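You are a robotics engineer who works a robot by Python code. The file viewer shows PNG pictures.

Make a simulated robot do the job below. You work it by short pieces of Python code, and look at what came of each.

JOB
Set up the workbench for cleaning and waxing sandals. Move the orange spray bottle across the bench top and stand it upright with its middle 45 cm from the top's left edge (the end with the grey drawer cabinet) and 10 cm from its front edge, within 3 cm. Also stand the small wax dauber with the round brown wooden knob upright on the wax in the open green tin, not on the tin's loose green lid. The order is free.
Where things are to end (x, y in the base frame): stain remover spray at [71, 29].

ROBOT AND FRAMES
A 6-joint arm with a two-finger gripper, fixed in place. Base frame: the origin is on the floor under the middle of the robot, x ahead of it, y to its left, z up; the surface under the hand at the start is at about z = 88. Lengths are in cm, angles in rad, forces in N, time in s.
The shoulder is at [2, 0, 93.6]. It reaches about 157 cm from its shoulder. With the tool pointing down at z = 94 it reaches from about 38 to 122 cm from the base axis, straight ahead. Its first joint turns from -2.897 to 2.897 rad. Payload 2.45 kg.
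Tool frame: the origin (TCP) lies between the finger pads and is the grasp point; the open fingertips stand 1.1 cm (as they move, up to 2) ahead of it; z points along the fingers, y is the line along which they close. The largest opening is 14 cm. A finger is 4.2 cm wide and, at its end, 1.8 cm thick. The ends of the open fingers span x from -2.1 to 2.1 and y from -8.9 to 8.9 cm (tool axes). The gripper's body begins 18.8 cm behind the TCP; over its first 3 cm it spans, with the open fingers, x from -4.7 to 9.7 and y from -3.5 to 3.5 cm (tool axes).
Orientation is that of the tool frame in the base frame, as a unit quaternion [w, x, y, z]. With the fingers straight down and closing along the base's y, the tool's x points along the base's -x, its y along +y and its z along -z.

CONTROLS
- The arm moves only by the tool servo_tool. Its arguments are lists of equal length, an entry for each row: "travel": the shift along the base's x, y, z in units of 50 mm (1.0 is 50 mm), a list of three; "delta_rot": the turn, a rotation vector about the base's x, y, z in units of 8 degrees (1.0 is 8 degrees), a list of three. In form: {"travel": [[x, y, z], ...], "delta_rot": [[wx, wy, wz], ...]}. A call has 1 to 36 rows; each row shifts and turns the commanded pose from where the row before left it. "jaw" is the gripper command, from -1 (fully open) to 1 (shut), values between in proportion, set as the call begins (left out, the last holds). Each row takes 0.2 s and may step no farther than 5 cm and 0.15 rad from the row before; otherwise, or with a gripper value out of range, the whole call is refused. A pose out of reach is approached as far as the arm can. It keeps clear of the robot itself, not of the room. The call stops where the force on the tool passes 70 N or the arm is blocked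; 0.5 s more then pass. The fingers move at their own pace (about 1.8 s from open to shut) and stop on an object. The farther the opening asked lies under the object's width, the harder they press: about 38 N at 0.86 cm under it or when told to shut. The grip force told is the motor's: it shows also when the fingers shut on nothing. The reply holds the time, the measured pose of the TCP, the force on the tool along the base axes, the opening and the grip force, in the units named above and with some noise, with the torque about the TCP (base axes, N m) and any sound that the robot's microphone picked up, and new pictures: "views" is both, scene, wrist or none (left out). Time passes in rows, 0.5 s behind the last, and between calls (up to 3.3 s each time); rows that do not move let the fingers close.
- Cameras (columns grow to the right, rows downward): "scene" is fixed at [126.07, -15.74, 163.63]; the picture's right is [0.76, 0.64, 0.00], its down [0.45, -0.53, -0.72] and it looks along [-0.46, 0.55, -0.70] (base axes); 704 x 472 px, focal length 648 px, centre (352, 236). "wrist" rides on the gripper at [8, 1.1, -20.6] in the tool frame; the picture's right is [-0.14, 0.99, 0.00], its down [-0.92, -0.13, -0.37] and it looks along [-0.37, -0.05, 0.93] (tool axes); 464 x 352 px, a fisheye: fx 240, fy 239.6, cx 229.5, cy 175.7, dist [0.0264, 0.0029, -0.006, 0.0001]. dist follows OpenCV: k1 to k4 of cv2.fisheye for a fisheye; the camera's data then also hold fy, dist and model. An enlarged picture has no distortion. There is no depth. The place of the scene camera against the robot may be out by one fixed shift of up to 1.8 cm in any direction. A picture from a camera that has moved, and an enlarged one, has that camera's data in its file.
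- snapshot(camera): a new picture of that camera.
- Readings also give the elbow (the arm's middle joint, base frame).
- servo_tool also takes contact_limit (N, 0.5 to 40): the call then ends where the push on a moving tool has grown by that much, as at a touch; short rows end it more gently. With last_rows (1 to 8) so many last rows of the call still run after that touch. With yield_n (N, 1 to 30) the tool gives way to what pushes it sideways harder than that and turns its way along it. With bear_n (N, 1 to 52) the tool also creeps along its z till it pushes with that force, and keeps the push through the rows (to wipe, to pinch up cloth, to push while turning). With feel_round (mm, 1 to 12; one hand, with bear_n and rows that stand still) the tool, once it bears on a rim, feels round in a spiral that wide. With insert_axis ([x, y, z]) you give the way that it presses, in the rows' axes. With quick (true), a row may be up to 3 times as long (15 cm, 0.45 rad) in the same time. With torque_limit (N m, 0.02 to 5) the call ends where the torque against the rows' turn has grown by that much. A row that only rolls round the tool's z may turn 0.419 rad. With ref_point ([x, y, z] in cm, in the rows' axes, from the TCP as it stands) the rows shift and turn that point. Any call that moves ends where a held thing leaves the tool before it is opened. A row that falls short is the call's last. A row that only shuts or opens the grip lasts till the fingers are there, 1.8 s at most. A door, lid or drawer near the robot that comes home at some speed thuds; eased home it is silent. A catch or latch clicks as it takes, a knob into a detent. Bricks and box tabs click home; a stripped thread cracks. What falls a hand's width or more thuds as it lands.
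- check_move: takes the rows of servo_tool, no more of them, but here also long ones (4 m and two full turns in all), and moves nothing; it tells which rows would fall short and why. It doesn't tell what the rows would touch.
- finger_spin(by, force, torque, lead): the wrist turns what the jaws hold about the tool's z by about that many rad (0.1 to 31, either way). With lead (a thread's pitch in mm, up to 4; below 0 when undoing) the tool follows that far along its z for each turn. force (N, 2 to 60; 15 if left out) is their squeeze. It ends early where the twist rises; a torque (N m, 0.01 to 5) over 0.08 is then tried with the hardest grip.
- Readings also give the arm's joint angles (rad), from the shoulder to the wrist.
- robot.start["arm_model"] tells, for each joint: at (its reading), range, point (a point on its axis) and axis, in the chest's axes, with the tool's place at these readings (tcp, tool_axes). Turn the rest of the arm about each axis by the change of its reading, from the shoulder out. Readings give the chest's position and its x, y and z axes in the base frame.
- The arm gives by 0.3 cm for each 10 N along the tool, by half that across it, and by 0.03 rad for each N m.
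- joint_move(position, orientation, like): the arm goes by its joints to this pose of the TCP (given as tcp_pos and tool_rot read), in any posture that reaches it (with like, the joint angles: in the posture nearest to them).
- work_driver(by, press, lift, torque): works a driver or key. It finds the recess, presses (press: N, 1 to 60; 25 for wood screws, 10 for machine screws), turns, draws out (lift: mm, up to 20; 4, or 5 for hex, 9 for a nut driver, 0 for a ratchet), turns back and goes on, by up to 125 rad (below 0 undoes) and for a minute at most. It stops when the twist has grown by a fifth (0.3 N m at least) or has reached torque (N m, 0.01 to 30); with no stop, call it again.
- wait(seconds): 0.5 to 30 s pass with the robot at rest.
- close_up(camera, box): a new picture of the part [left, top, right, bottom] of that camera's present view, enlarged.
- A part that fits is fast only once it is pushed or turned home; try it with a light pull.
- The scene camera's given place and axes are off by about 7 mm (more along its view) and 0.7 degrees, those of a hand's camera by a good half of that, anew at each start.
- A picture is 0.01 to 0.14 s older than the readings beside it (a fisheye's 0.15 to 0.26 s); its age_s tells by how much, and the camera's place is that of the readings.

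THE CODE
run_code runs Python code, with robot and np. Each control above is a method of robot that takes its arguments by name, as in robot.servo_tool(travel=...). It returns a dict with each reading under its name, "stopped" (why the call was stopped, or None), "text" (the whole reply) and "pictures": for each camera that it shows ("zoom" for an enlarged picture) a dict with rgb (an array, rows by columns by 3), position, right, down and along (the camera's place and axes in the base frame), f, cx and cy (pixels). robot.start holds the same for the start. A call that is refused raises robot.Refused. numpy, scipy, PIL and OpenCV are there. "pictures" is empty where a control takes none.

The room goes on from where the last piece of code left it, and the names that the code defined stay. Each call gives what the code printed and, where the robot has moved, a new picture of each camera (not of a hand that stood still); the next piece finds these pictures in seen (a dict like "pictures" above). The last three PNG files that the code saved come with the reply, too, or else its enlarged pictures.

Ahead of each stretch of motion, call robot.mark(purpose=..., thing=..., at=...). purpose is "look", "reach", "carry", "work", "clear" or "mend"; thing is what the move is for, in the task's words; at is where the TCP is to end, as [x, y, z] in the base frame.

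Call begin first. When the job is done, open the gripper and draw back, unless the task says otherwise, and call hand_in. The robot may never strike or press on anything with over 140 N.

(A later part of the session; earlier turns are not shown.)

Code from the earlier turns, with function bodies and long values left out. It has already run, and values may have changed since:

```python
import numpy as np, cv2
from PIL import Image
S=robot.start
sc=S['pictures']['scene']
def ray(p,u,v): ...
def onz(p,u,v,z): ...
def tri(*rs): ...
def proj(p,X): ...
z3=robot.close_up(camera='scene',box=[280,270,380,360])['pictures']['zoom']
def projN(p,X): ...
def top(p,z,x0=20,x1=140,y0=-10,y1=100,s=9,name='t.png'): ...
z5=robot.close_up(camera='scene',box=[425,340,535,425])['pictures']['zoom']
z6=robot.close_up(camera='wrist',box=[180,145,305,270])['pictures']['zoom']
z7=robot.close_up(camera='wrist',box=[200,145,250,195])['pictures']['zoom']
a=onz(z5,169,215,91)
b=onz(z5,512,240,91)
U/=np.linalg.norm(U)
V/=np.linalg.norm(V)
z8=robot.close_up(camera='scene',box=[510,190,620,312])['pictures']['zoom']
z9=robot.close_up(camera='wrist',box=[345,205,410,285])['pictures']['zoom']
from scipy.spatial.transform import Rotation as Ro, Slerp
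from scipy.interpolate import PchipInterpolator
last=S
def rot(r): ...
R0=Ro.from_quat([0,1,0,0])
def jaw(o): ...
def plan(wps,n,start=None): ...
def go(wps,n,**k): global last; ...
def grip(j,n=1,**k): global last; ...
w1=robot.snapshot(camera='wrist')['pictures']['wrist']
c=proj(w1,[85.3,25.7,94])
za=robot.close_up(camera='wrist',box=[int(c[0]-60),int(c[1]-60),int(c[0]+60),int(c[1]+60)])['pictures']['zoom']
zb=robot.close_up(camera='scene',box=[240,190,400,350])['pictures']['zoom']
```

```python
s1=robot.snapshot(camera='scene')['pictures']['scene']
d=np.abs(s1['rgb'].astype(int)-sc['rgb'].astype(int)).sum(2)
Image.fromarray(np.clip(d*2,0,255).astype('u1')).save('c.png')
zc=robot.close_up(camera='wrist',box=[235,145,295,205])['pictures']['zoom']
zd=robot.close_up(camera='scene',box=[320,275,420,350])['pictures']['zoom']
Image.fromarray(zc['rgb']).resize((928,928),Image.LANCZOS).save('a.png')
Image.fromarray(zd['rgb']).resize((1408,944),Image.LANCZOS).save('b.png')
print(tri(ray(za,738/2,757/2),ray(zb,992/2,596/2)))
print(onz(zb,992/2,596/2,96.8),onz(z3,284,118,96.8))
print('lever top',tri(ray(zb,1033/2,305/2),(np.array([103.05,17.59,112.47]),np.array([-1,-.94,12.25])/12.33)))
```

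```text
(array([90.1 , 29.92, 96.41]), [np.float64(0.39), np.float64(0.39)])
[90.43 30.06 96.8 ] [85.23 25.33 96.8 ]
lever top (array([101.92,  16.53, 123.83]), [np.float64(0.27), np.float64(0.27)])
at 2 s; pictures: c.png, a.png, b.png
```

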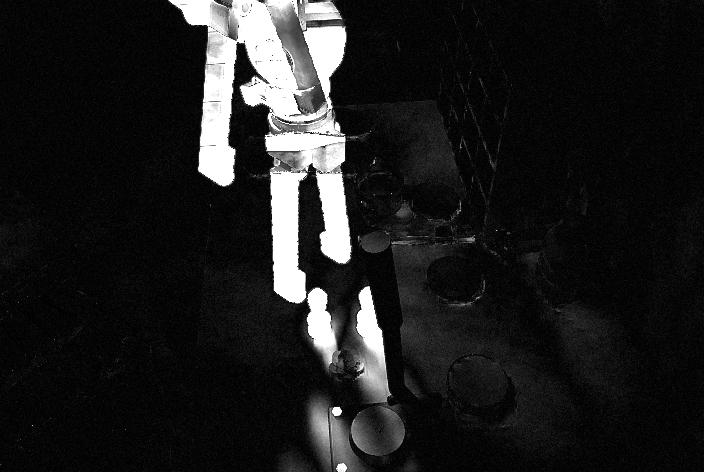

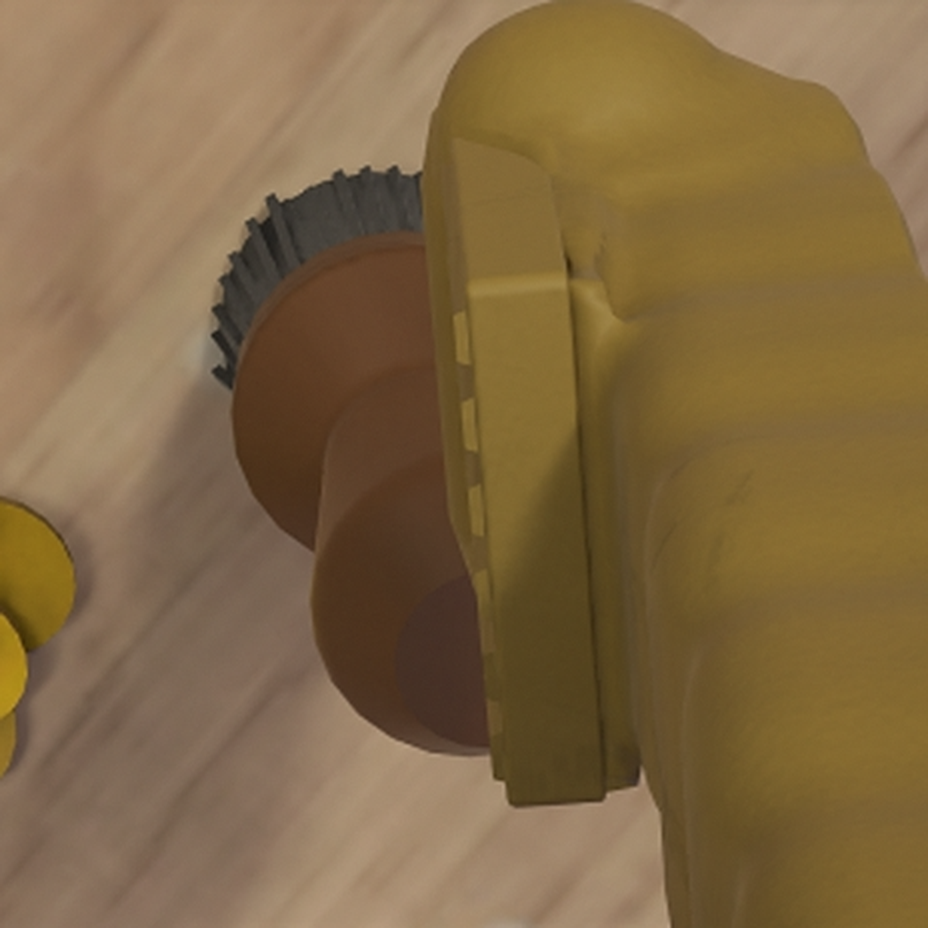

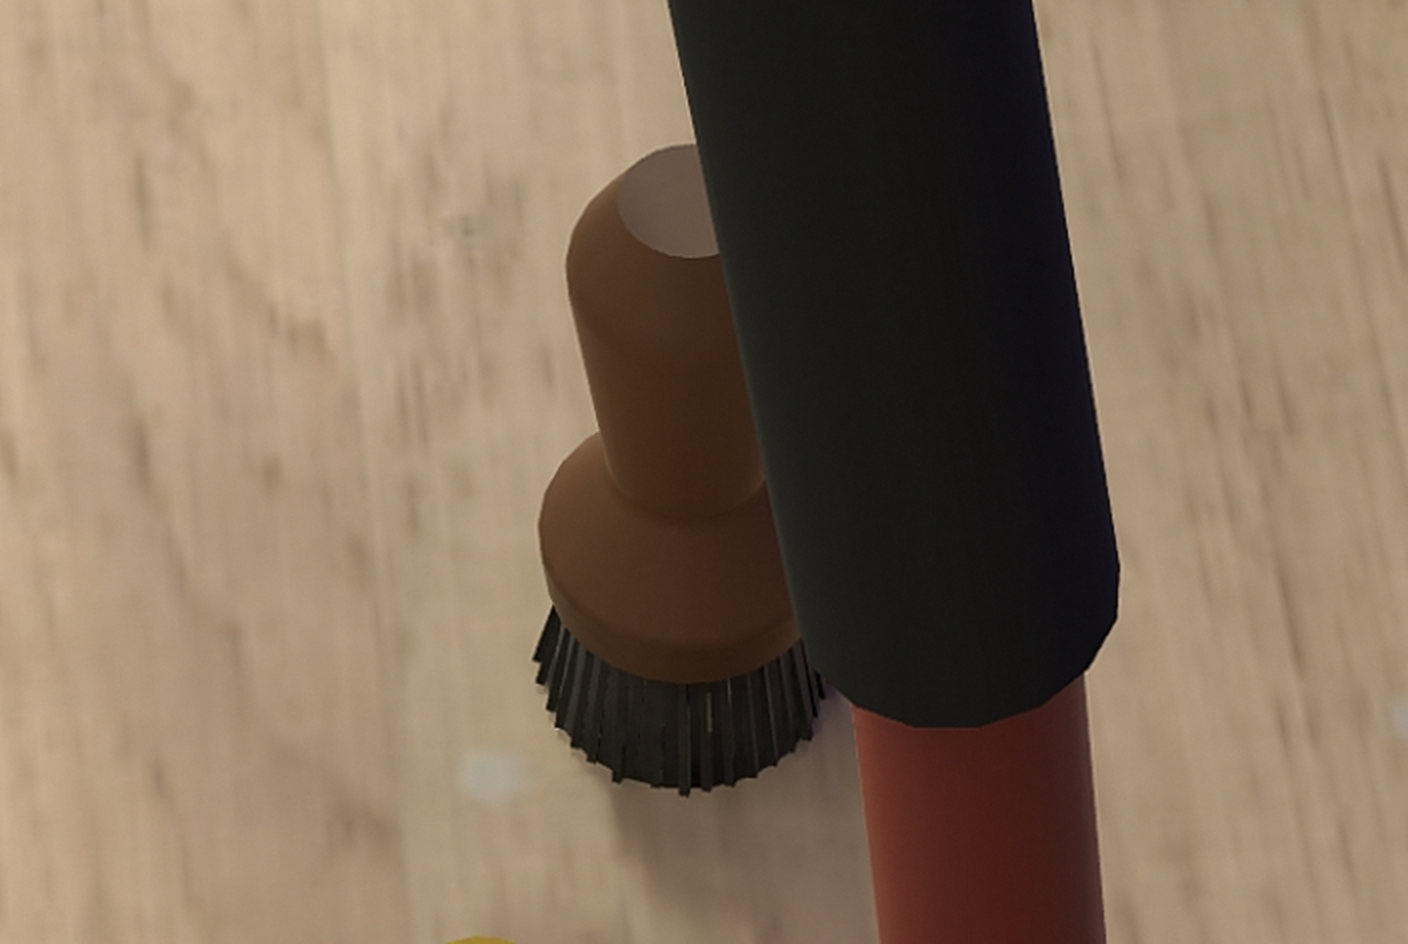

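```python
print(tri(ray(zc,480/2,660/2),ray(zd,692/2,201/2)))
for z in (96,96.4,96.8): print(onz(zc,480/2,660/2,z),onz(zd,692/2,201/2,z))
print('yellow flower wrist-wrist',tri(ray(za,420/2,750/2),ray(z7,407/2,816/2)))
print('spot',tri(ray(zc,205/2,350/2),ray(z7,664/2,625/2)), tri(ray(zd,490/2,777/2),ray(z7,664/2,625/2)), tri(ray(zb,415/2,775/2),ray(za,255/2,88/2)))
ze=robot.close_up(camera='wrist',box=[360,210,464,335])['pictures']['zoom']
Image.fromarray(ze['rgb']).resize((928,928),Image.LANCZOS).save('a.png')
```

```text
(array([90.15, 29.94, 96.45]), [np.float64(0.37), np.float64(0.37)])
[90.14 29.67 96.  ] [90.02 30.64 96.  ]
[89.94 29.63 96.4 ] [90.24 30.36 96.4 ]
[89.75 29.58 96.8 ] [90.45 30.09 96.8 ]
yellow flower wrist-wrist (array([90.75, 24.01, 92.52]), [np.float64(0.02), np.float64(0.02)])
spot (array([89.56, 27.94, 89.32]), [np.float64(0.09), np.float64(0.09)]) (array([89.82, 27.8 , 88.5 ]), [np.float64(0.24), np.float64(0.24)]) (array([78.63, 22.36, 88.04]), [np.float64(0.23), np.float64(0.23)])
at 2 s; pictures: a.png
```

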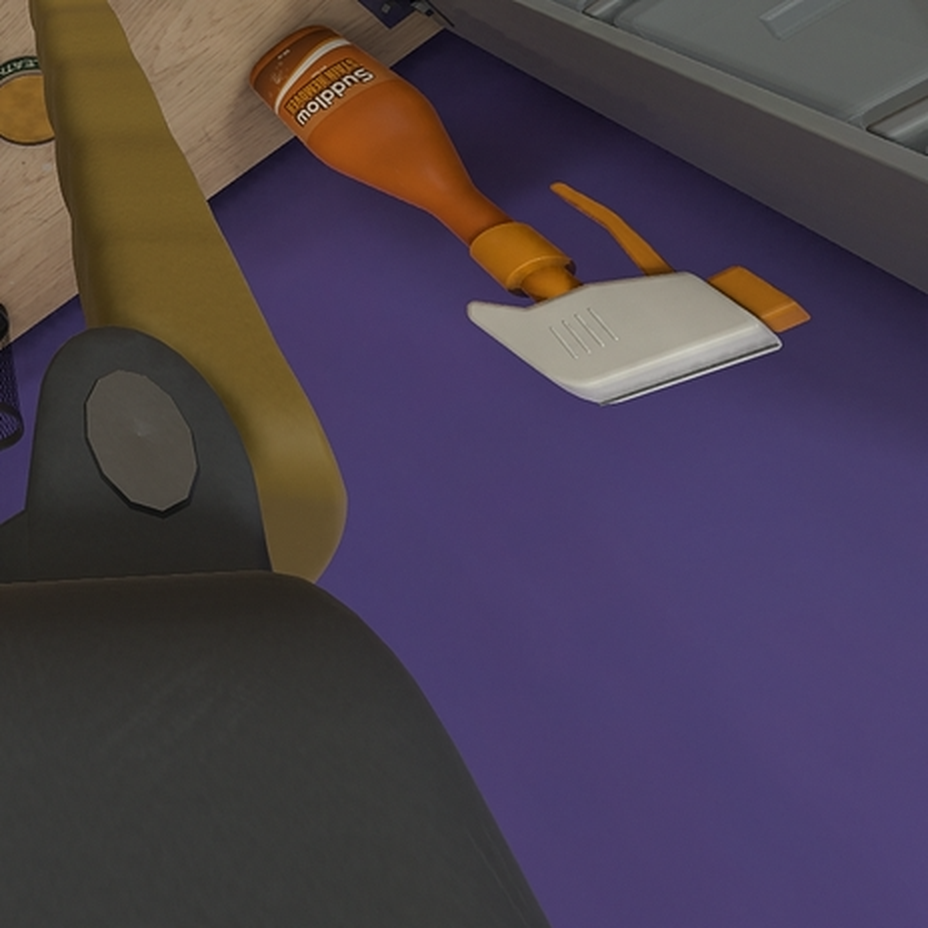

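```python
T=np.array(last['tcp_pos'])
for dz in (1,1.5,2):
    print(dz,[onz(za,u/2,v/2,T[2]+dz)-T for u,v in [(158,646),(215,897),(737,568),(757,833)]])
for dz in (1,1.5,2):
    print('scene',dz,[onz(zb,u/2,v/2,T[2]+dz)-T for u,v in [(704,262),(812,322),(614,490)]])
print([tri(ray(za,a[0]/2,a[1]/2),ray(zb,b[0]/2,b[1]/2)) for a,b in [((737,568),(704,262)),((757,833),(812,322)),((215,897),(614,490))]],T)
```

```text
1 [array([-0.84, -3.71,  1.  ]), array([ 2.64, -3.68,  1.  ]), array([-0.88,  3.31,  1.  ]), array([2.67, 3.28, 1.  ])]
1.5 [array([-1.02, -3.59,  1.5 ]), array([ 2.38, -3.56,  1.5 ]), array([-1.06,  3.25,  1.5 ]), array([2.4 , 3.22, 1.5 ])]
2 [array([-1.2 , -3.46,  2.  ]), array([ 2.11, -3.44,  2.  ]), array([-1.24,  3.2 ,  2.  ]), array([2.13, 3.17, 2.  ])]
scene 1 [array([-2.78,  3.64,  1.  ]), array([0.37, 3.76, 1.  ]), array([ 0.47, -2.83,  1.  ])]
scene 1.5 [array([-2.42,  3.26,  1.5 ]), array([0.71, 3.39, 1.5 ]), array([ 0.81, -3.15,  1.5 ])]
scene 2 [array([-2.06,  2.89,  2.  ]), array([1.04, 3.02, 2.  ]), array([ 1.14, -3.47,  2.  ])]
[(array([ 83.54,  28.63, 104.46]), [np.float64(0.33), np.float64(0.33)]), (array([ 86.71,  28.59, 104.66]), [np.float64(0.3), np.float64(0.3)]), (array([ 86.78,  22.23, 104.48]), [np.float64(0.3), np.float64(0.3)])] [ 85.14  25.77 101.96]
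at 2 s; pictures: none, as the robot has not moved
```

```python
print(zc['age_s'],zd['age_s'])
last=robot.wait(seconds=0.6);print(last['text'])
zc=robot.close_up(camera='wrist',box=[225,135,325,235])['pictures']['zoom']
zd=robot.close_up(camera='scene',box=[320,275,420,350])['pictures']['zoom']
Image.fromarray(zc['rgb']).resize((928,928),Image.LANCZOS).save('a.png')
Image.fromarray(zd['rgb']).resize((1408,944),Image.LANCZOS).save('b.png')
```

```text
0.24 0.04
time: 3.0
tcp_pos: [85.14, 25.77, 101.97]
tool_rot: [0.001, 0.0, 1.0, -0.001]
ft_force: [0.0, 0.8, 0.3]
mean force: [0.04, -0.17, -0.12]
moment: [-0.01, 0.01, 0.0]
opening: 6.51
gripper_force: 0.0
joint angles: [-0.302, 0.463, 0.0, 1.567, -0.002, 1.108, 0.302]
elbow: [36.2, 10.6, 154.27]
chest position: [-0.04, -0.02, 93.63]
chest axes: [[1.0, 0.0, -0.0001], [0.0, 1.0, -0.0001], [0.0001, 0.0001, 1.0]]
at 3 s; pictures: scene, wrist, a.png, b.png
```

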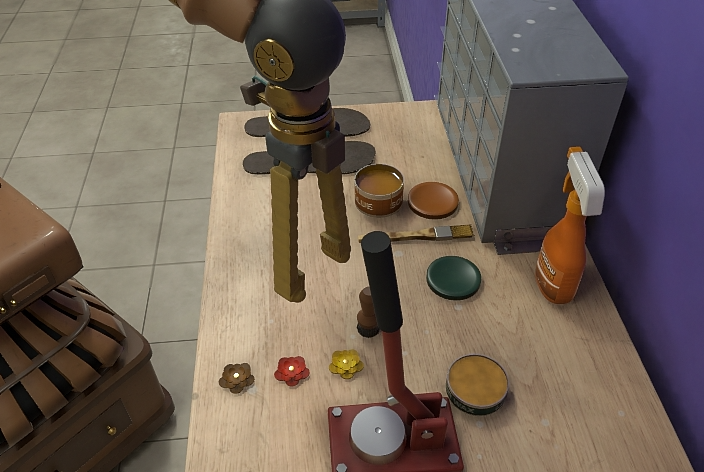

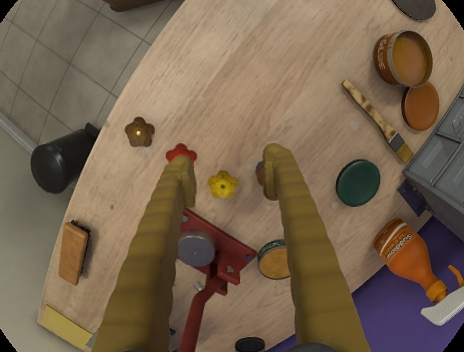

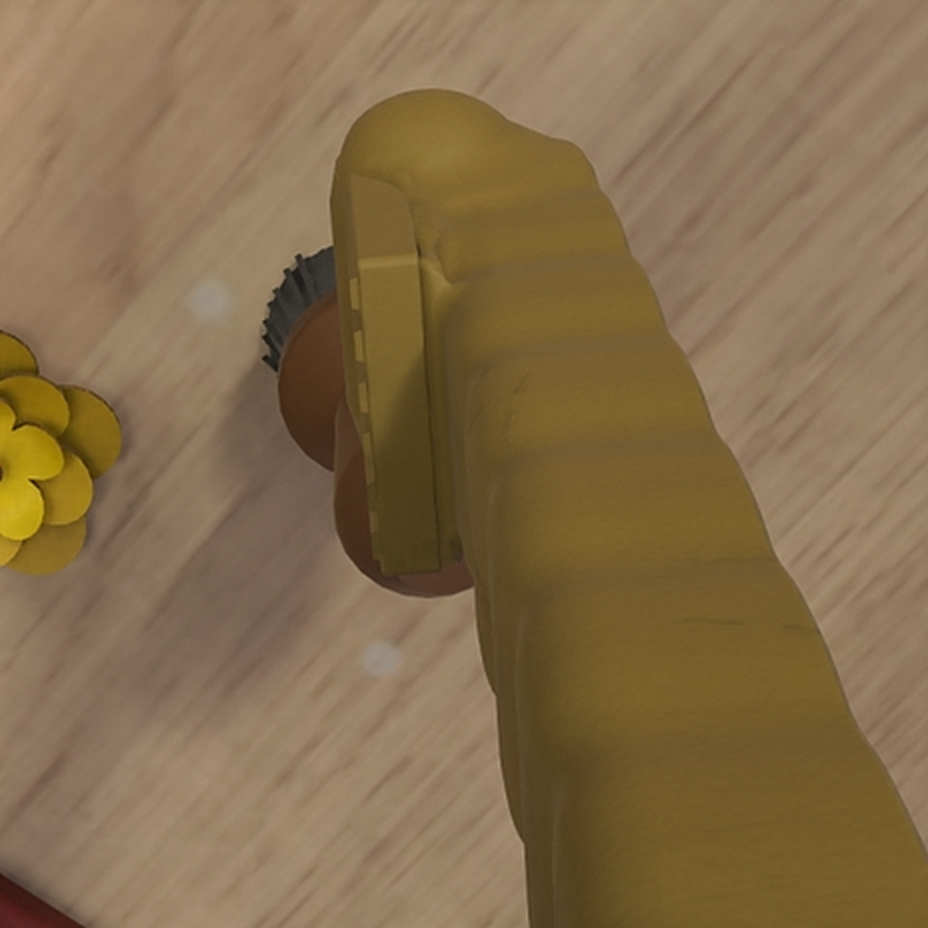

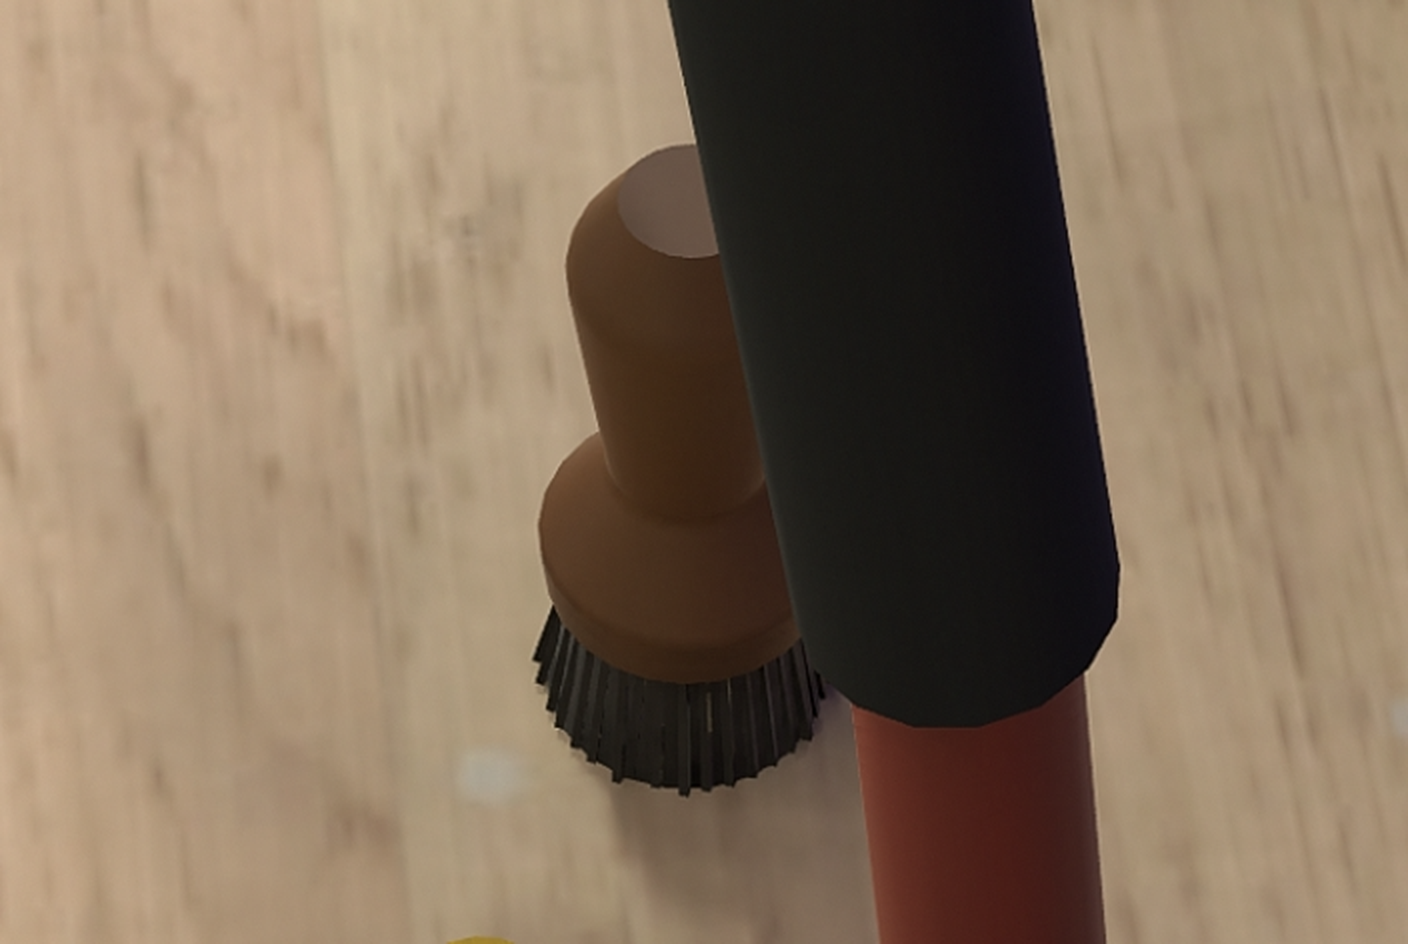

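```python
print(tri(ray(zc,436/2,540/2),ray(zd,692/2,201/2)))
robot.mark(purpose='reach',thing='wax dauber',at=[90.6,30.55,94.7])
go([([90.2,30.2,99.6],R0),([90.6,30.55,94.7],R0)],8)
zc=robot.close_up(camera='wrist',box=[170,115,290,235])['pictures']['zoom']
zd=robot.close_up(camera='scene',box=[300,250,440,350])['pictures']['zoom']
Image.fromarray(zc['rgb']).resize((928,928),Image.LANCZOS).save('a.png')
Image.fromarray(zd['rgb']).resize((1408,944),Image.LANCZOS).save('b.png')
```

```text
(array([90.53, 30.29, 96.85]), [np.float64(0.22), np.float64(0.22)])
time: 5.2
tcp_pos: [90.59, 30.54, 94.76]
tool_rot: [0.001, 0.0, 1.0, -0.001]
ft_force: [-0.3, -0.9, -0.3]
moment: [0.0, -0.02, -0.02]
opening: 6.51
gripper_force: 0.1
joint angles: [-0.332, 0.593, 0.0, 1.478, -0.002, 1.066, 0.333]
elbow: [43.01, 14.12, 149.04]
joints allow a turn about the tool's z of: [2.618, -3.316]
chest position: [-0.04, -0.02, 93.63]
chest axes: [[1.0, 0.0, -0.0001], [0.0, 1.0, -0.0001], [0.0001, 0.0001, 1.0]] 
stopped None
at 5 s; pictures: scene, wrist, a.png, b.png
```

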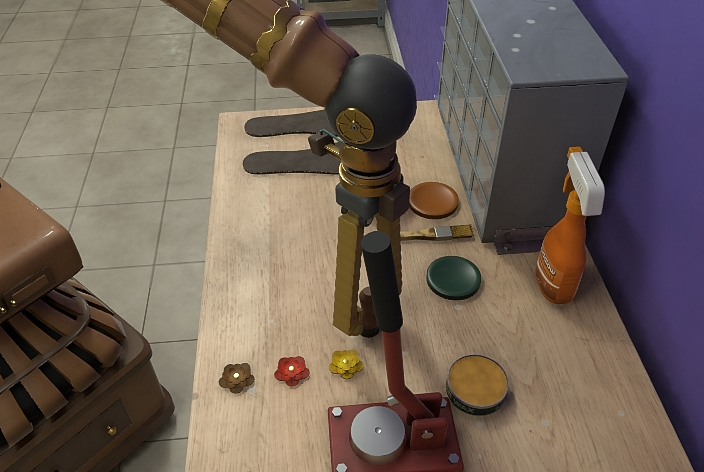

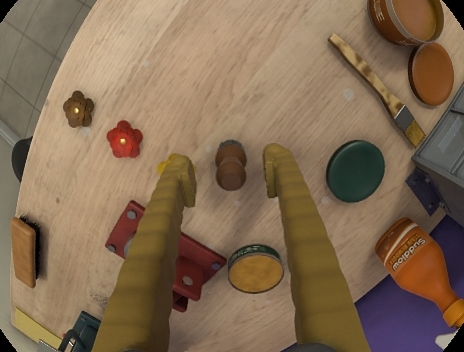

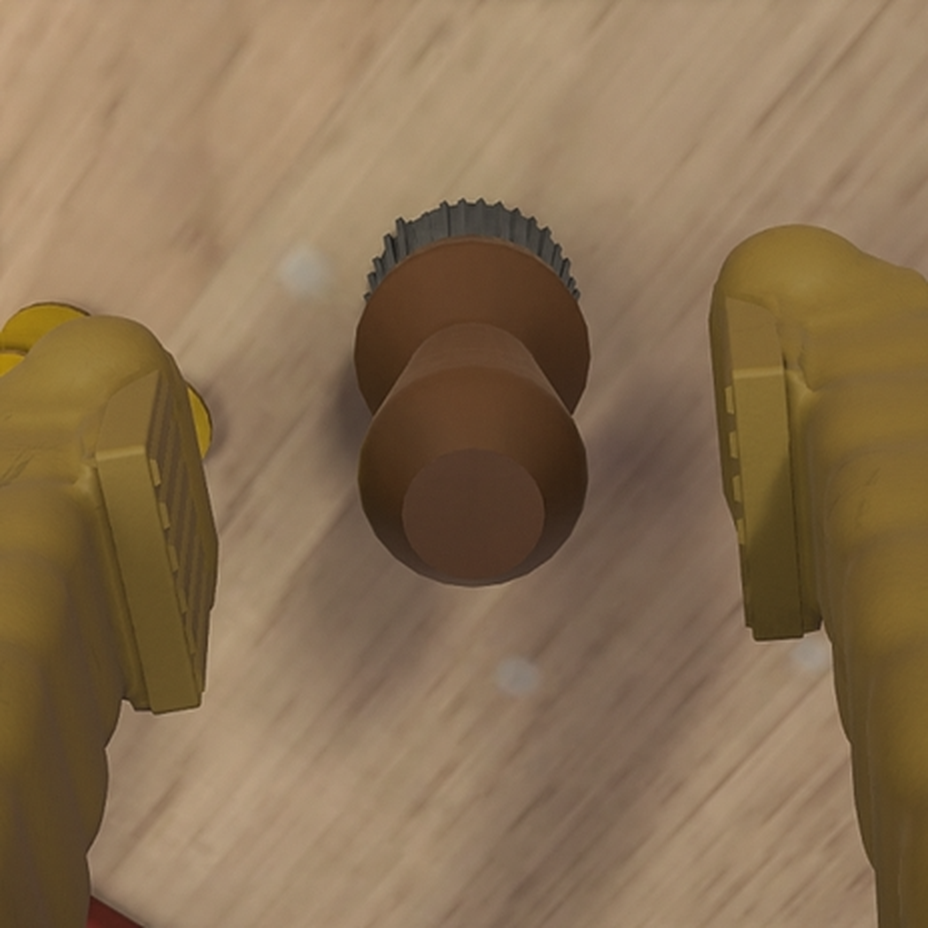

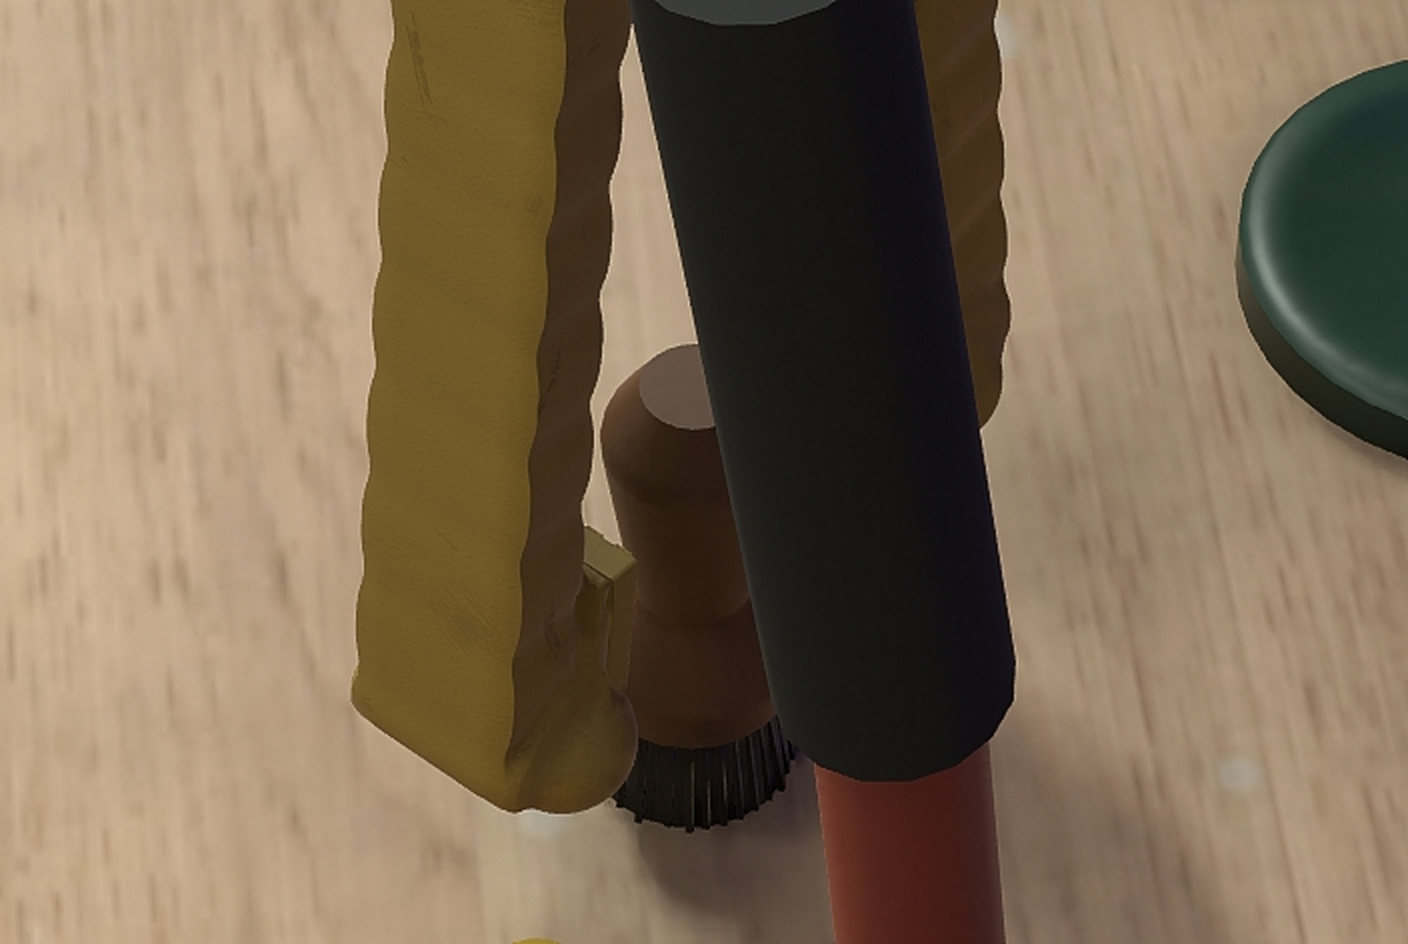

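```python
zt=robot.close_up(camera='wrist',box=[215,230,295,310])['pictures']['zoom']
zbot=robot.close_up(camera='wrist',box=[370,215,440,295])['pictures']['zoom']
grip(jaw(1.9))
zc2=robot.close_up(camera='wrist',box=[170,115,290,235])['pictures']['zoom']
Image.fromarray(zc2['rgb']).resize((928,928),Image.LANCZOS).save('a.png')
Image.fromarray(zt['rgb']).resize((928,928),Image.LANCZOS).save('b.png')
Image.fromarray(zbot['rgb']).resize((928,928),Image.LANCZOS).save('c.png')
```

```text
time: 6.9
tcp_pos: [90.62, 30.57, 94.81]
tool_rot: [-0.001, 0.0, 1.0, 0.001]
ft_force: [-0.1, -0.2, 1.2]
mean force: [0.01, 0.14, 0.19]
moment: [0.0, 0.01, 0.02]
opening: 2.31
gripper_force: 15.0
joint angles: [-0.332, 0.595, 0.0, 1.475, 0.002, 1.072, 0.33]
elbow: [42.89, 14.03, 148.77]
joints allow a turn about the tool's z of: [2.618, -3.316]
chest position: [-0.04, -0.02, 93.63]
chest axes: [[1.0, 0.0, -0.0001], [0.0, 1.0, -0.0001], [0.0001, 0.0001, 1.0]]
at 7 s; pictures: scene, wrist, a.png, b.png, c.png
```

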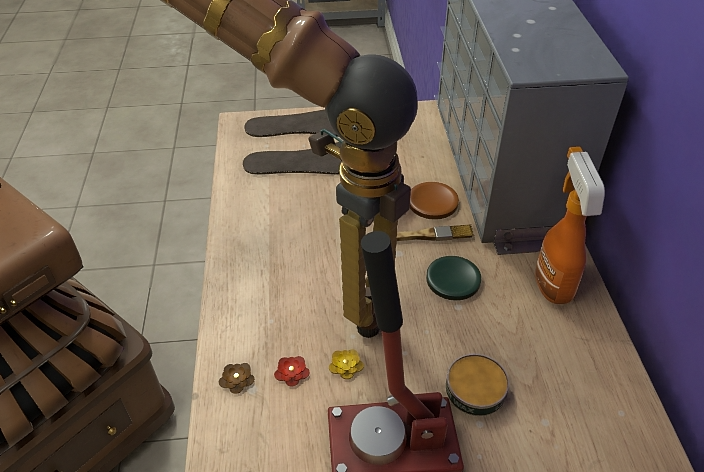

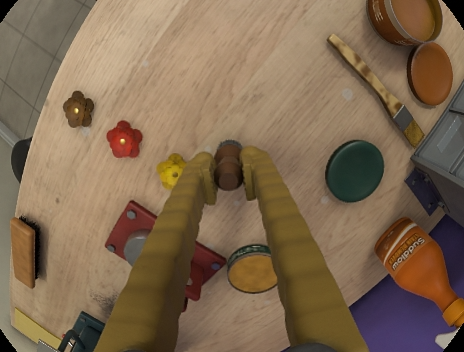

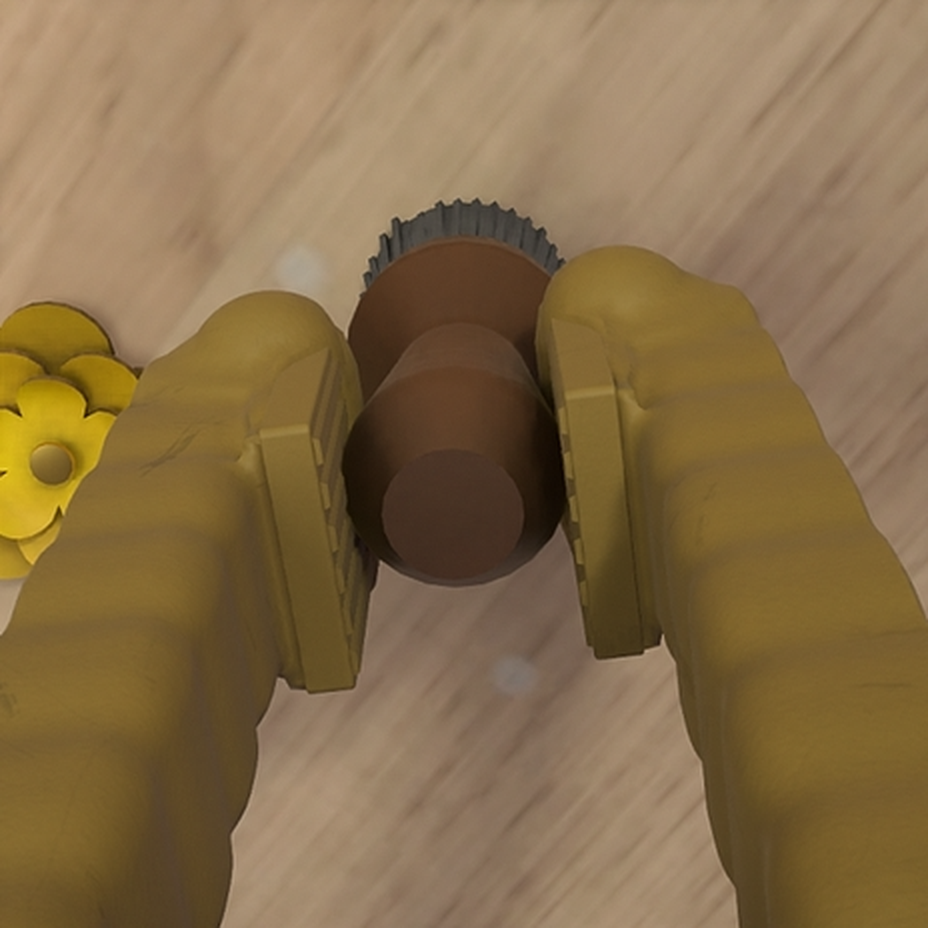

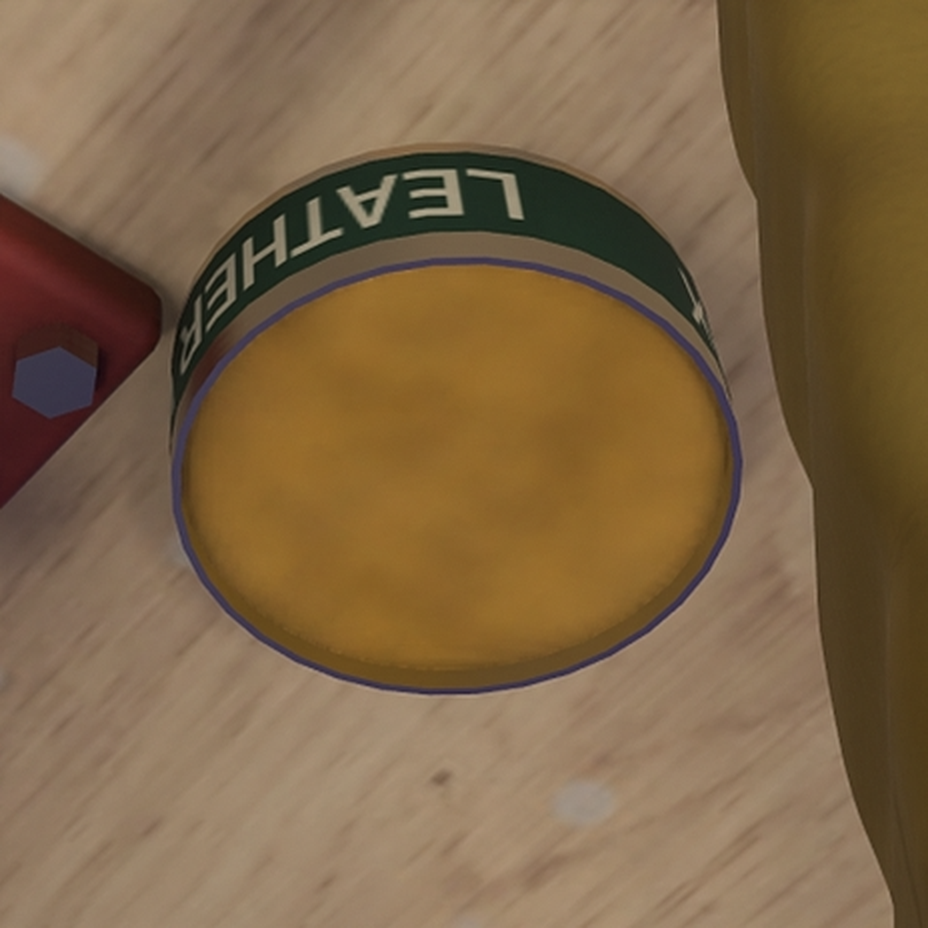

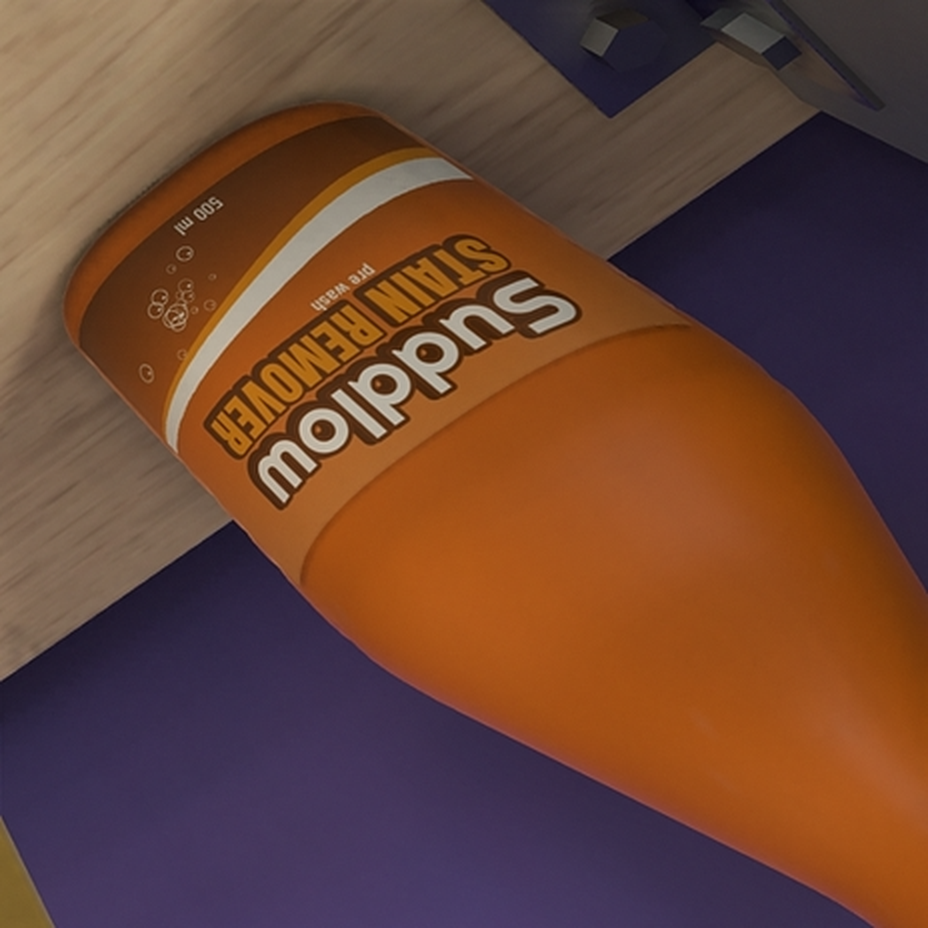

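```python
def circ(p,pts,z):
    P=np.array([onz(p,u,v,z)[:2] for u,v in pts]);A=np.c_[2*P,np.ones(len(P))];s=np.linalg.lstsq(A,(P**2).sum(1),rcond=None)[0]
    return s[:2],round(np.sqrt(s[2]+s[0]**2+s[1]**2),2)
rimw=[(u/2,v/2) for u,v in [(172,480),(742,462),(465,257),(450,694),(250,328),(670,625)]]
rims=[(169,215),(512,240),(320,78),(360,369)]
for z in (90.4,90.8,91.2): print(z,circ(zt,rimw,z),circ(z5,rims,z))
for z in (88,88.4):print(onz(zt,470/2,143/2,z))
print(onz(zt,465/2,257/2,90.8))
robot.mark(purpose='carry',thing='wax dauber',at=[108.0,31.7,96.9])
go([([91.6,30.6,99.5],R0),([99,31.2,101.5],R0),([107,31.65,100.6],R0),([108.0,31.7,98.3],R0)],13)
zc=robot.close_up(camera='wrist',box=[170,100,290,220])['pictures']['zoom']
zd=robot.close_up(camera='scene',box=[410,300,570,425])['pictures']['zoom']
Image.fromarray(zc['rgb']).resize((928,928),Image.LANCZOS).save('a.png')
Image.fromarray(zd['rgb']).resize((1408,944),Image.LANCZOS).save('b.png')
```

```text
90.4 (array([108.55,  31.84]), np.float64(4.12)) (array([107.71,  31.77]), np.float64(4.04))
90.8 (array([108.14,  31.83]), np.float64(4.06)) (array([107.81,  31.51]), np.float64(4.02))
91.2 (array([107.72,  31.82]), np.float64(3.99)) (array([107.91,  31.25]), np.float64(4.0))
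[104.5   32.66  88.  ]
[104.18  32.64  88.4 ]
[104.12  32.3   90.8 ]
time: 9.9
tcp_pos: [108.06, 31.67, 98.36]
tool_rot: [-0.001, 0.0, 1.0, 0.001]
ft_force: [-1.0, 0.0, -0.3]
moment: [0.02, -0.01, 0.02]
opening: 2.31
gripper_force: 14.5
joint angles: [-0.29, 0.848, 0.0, 0.916, 0.002, 1.375, 0.288]
elbow: [55.3, 15.94, 136.54]
joints allow a turn about the tool's z of: [2.618, -3.316]
chest position: [-0.04, -0.02, 93.63]
chest axes: [[1.0, 0.0, -0.0001], [0.0, 1.0, -0.0001], [0.0001, 0.0001, 1.0]] 
stopped None
at 10 s; pictures: scene, wrist, a.png, b.png
```

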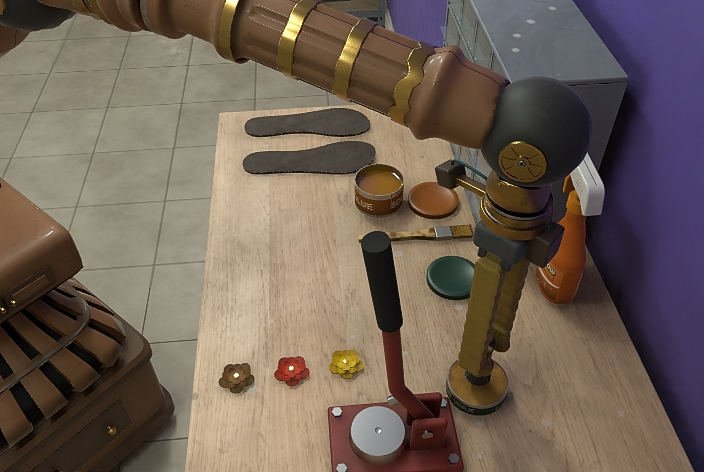

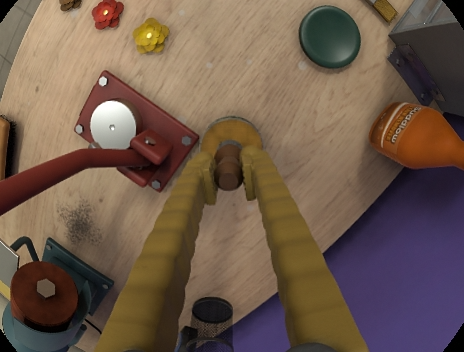

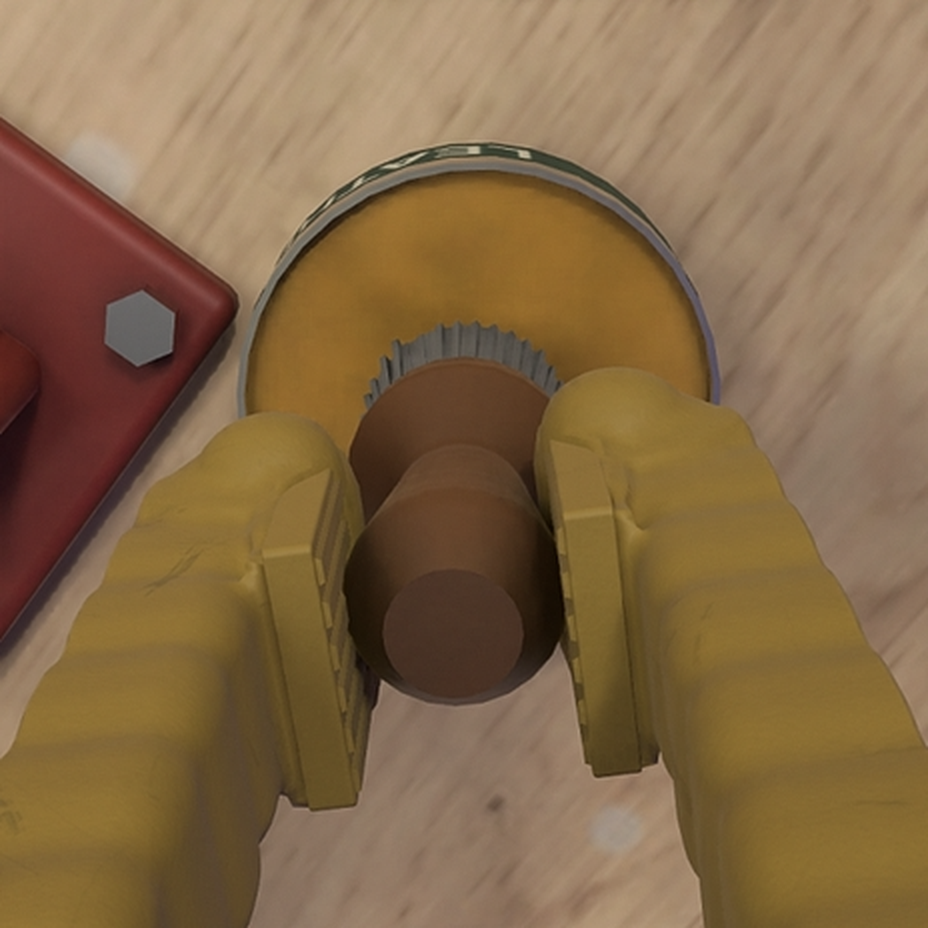

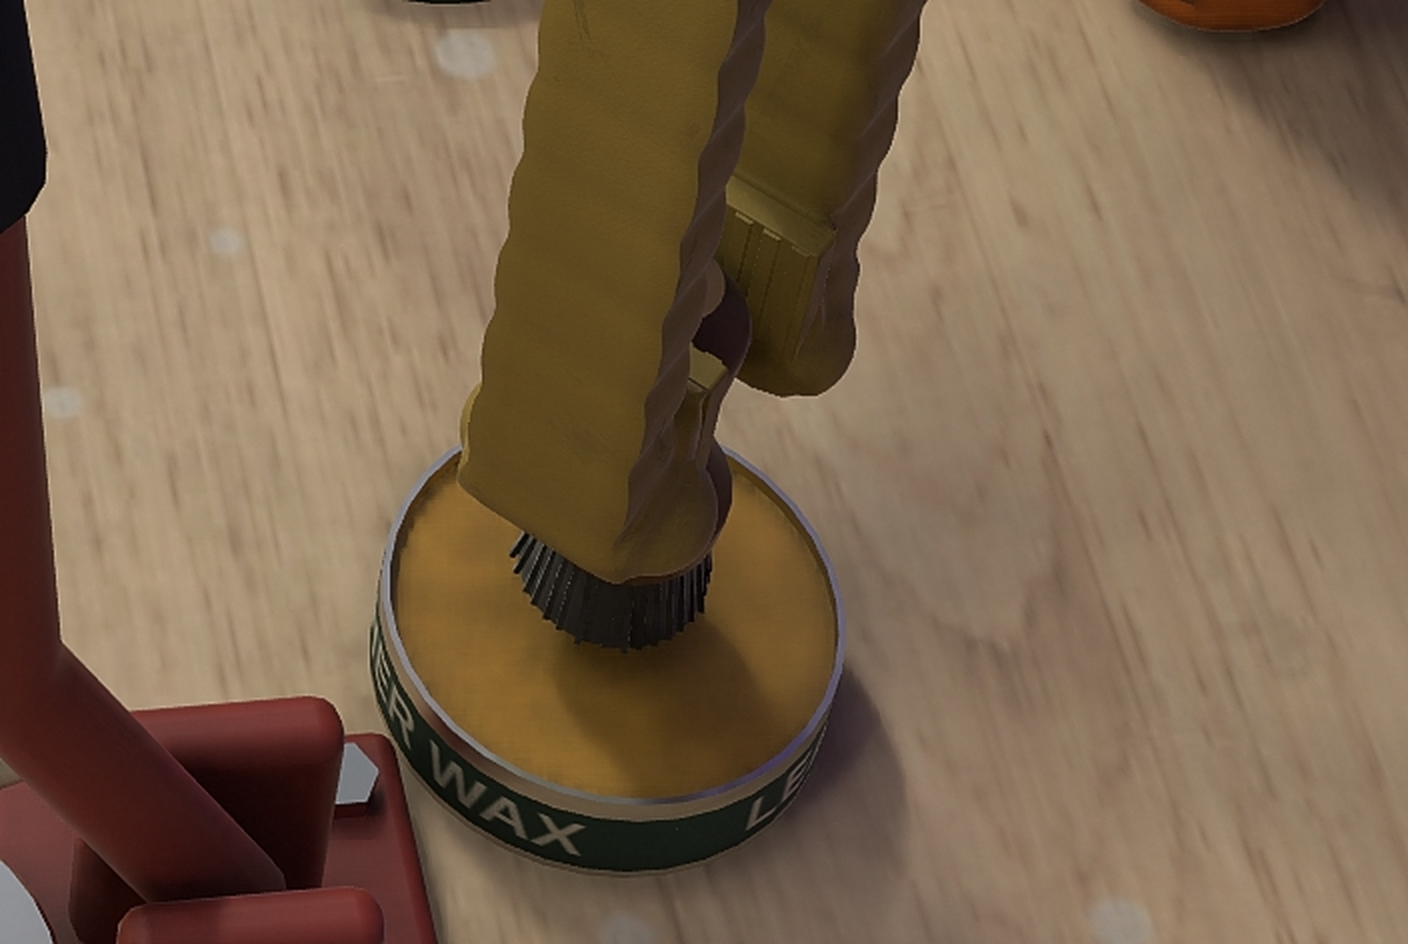

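```python
last=robot.servo_tool(travel=[[0,0,-.35/5]]*2+[[0,0,-.15/5]]*10,delta_rot=[[0,0,0]]*12,contact_limit=2.5)
print(last['text'],last['stopped'])
zd=robot.close_up(camera='scene',box=[410,300,570,425])['pictures']['zoom']
zbot2=robot.close_up(camera='wrist',box=[362,90,452,180])['pictures']['zoom']
w2=robot.snapshot(camera='wrist')['pictures']['wrist']
Image.fromarray(zbot2['rgb']).resize((928,928),Image.LANCZOS).save('a.png')
Image.fromarray(zd['rgb']).resize((1408,944),Image.LANCZOS).save('b.png')
```

```text
time: 12.3
tcp_pos: [108.03, 31.62, 96.82]
tool_rot: [-0.001, 0.0, 1.0, 0.001]
ft_force: [-0.4, 0.1, -0.6]
moment: [-0.01, 0.0, -0.02]
opening: 2.31
gripper_force: 14.9
joint angles: [-0.29, 0.853, 0.0, 0.932, 0.002, 1.354, 0.288]
elbow: [55.89, 16.1, 136.21]
joints allow a turn about the tool's z of: [2.618, -3.316]
chest position: [-0.04, -0.02, 93.63]
chest axes: [[1.0, 0.0, -0.0002], [0.0, 1.0, -0.0001], [0.0002, 0.0001, 1.0]]
stopped in row 10: the force on the tool changed by as much as was asked; the commanded pose now lies on the row's line, as far along as the tool got stopped in row 10: the force on the tool changed by as much as was asked; the commanded pose now lies on the row's line, as far along as the tool got
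at 12 s; pictures: scene, wrist, a.png, b.png
```

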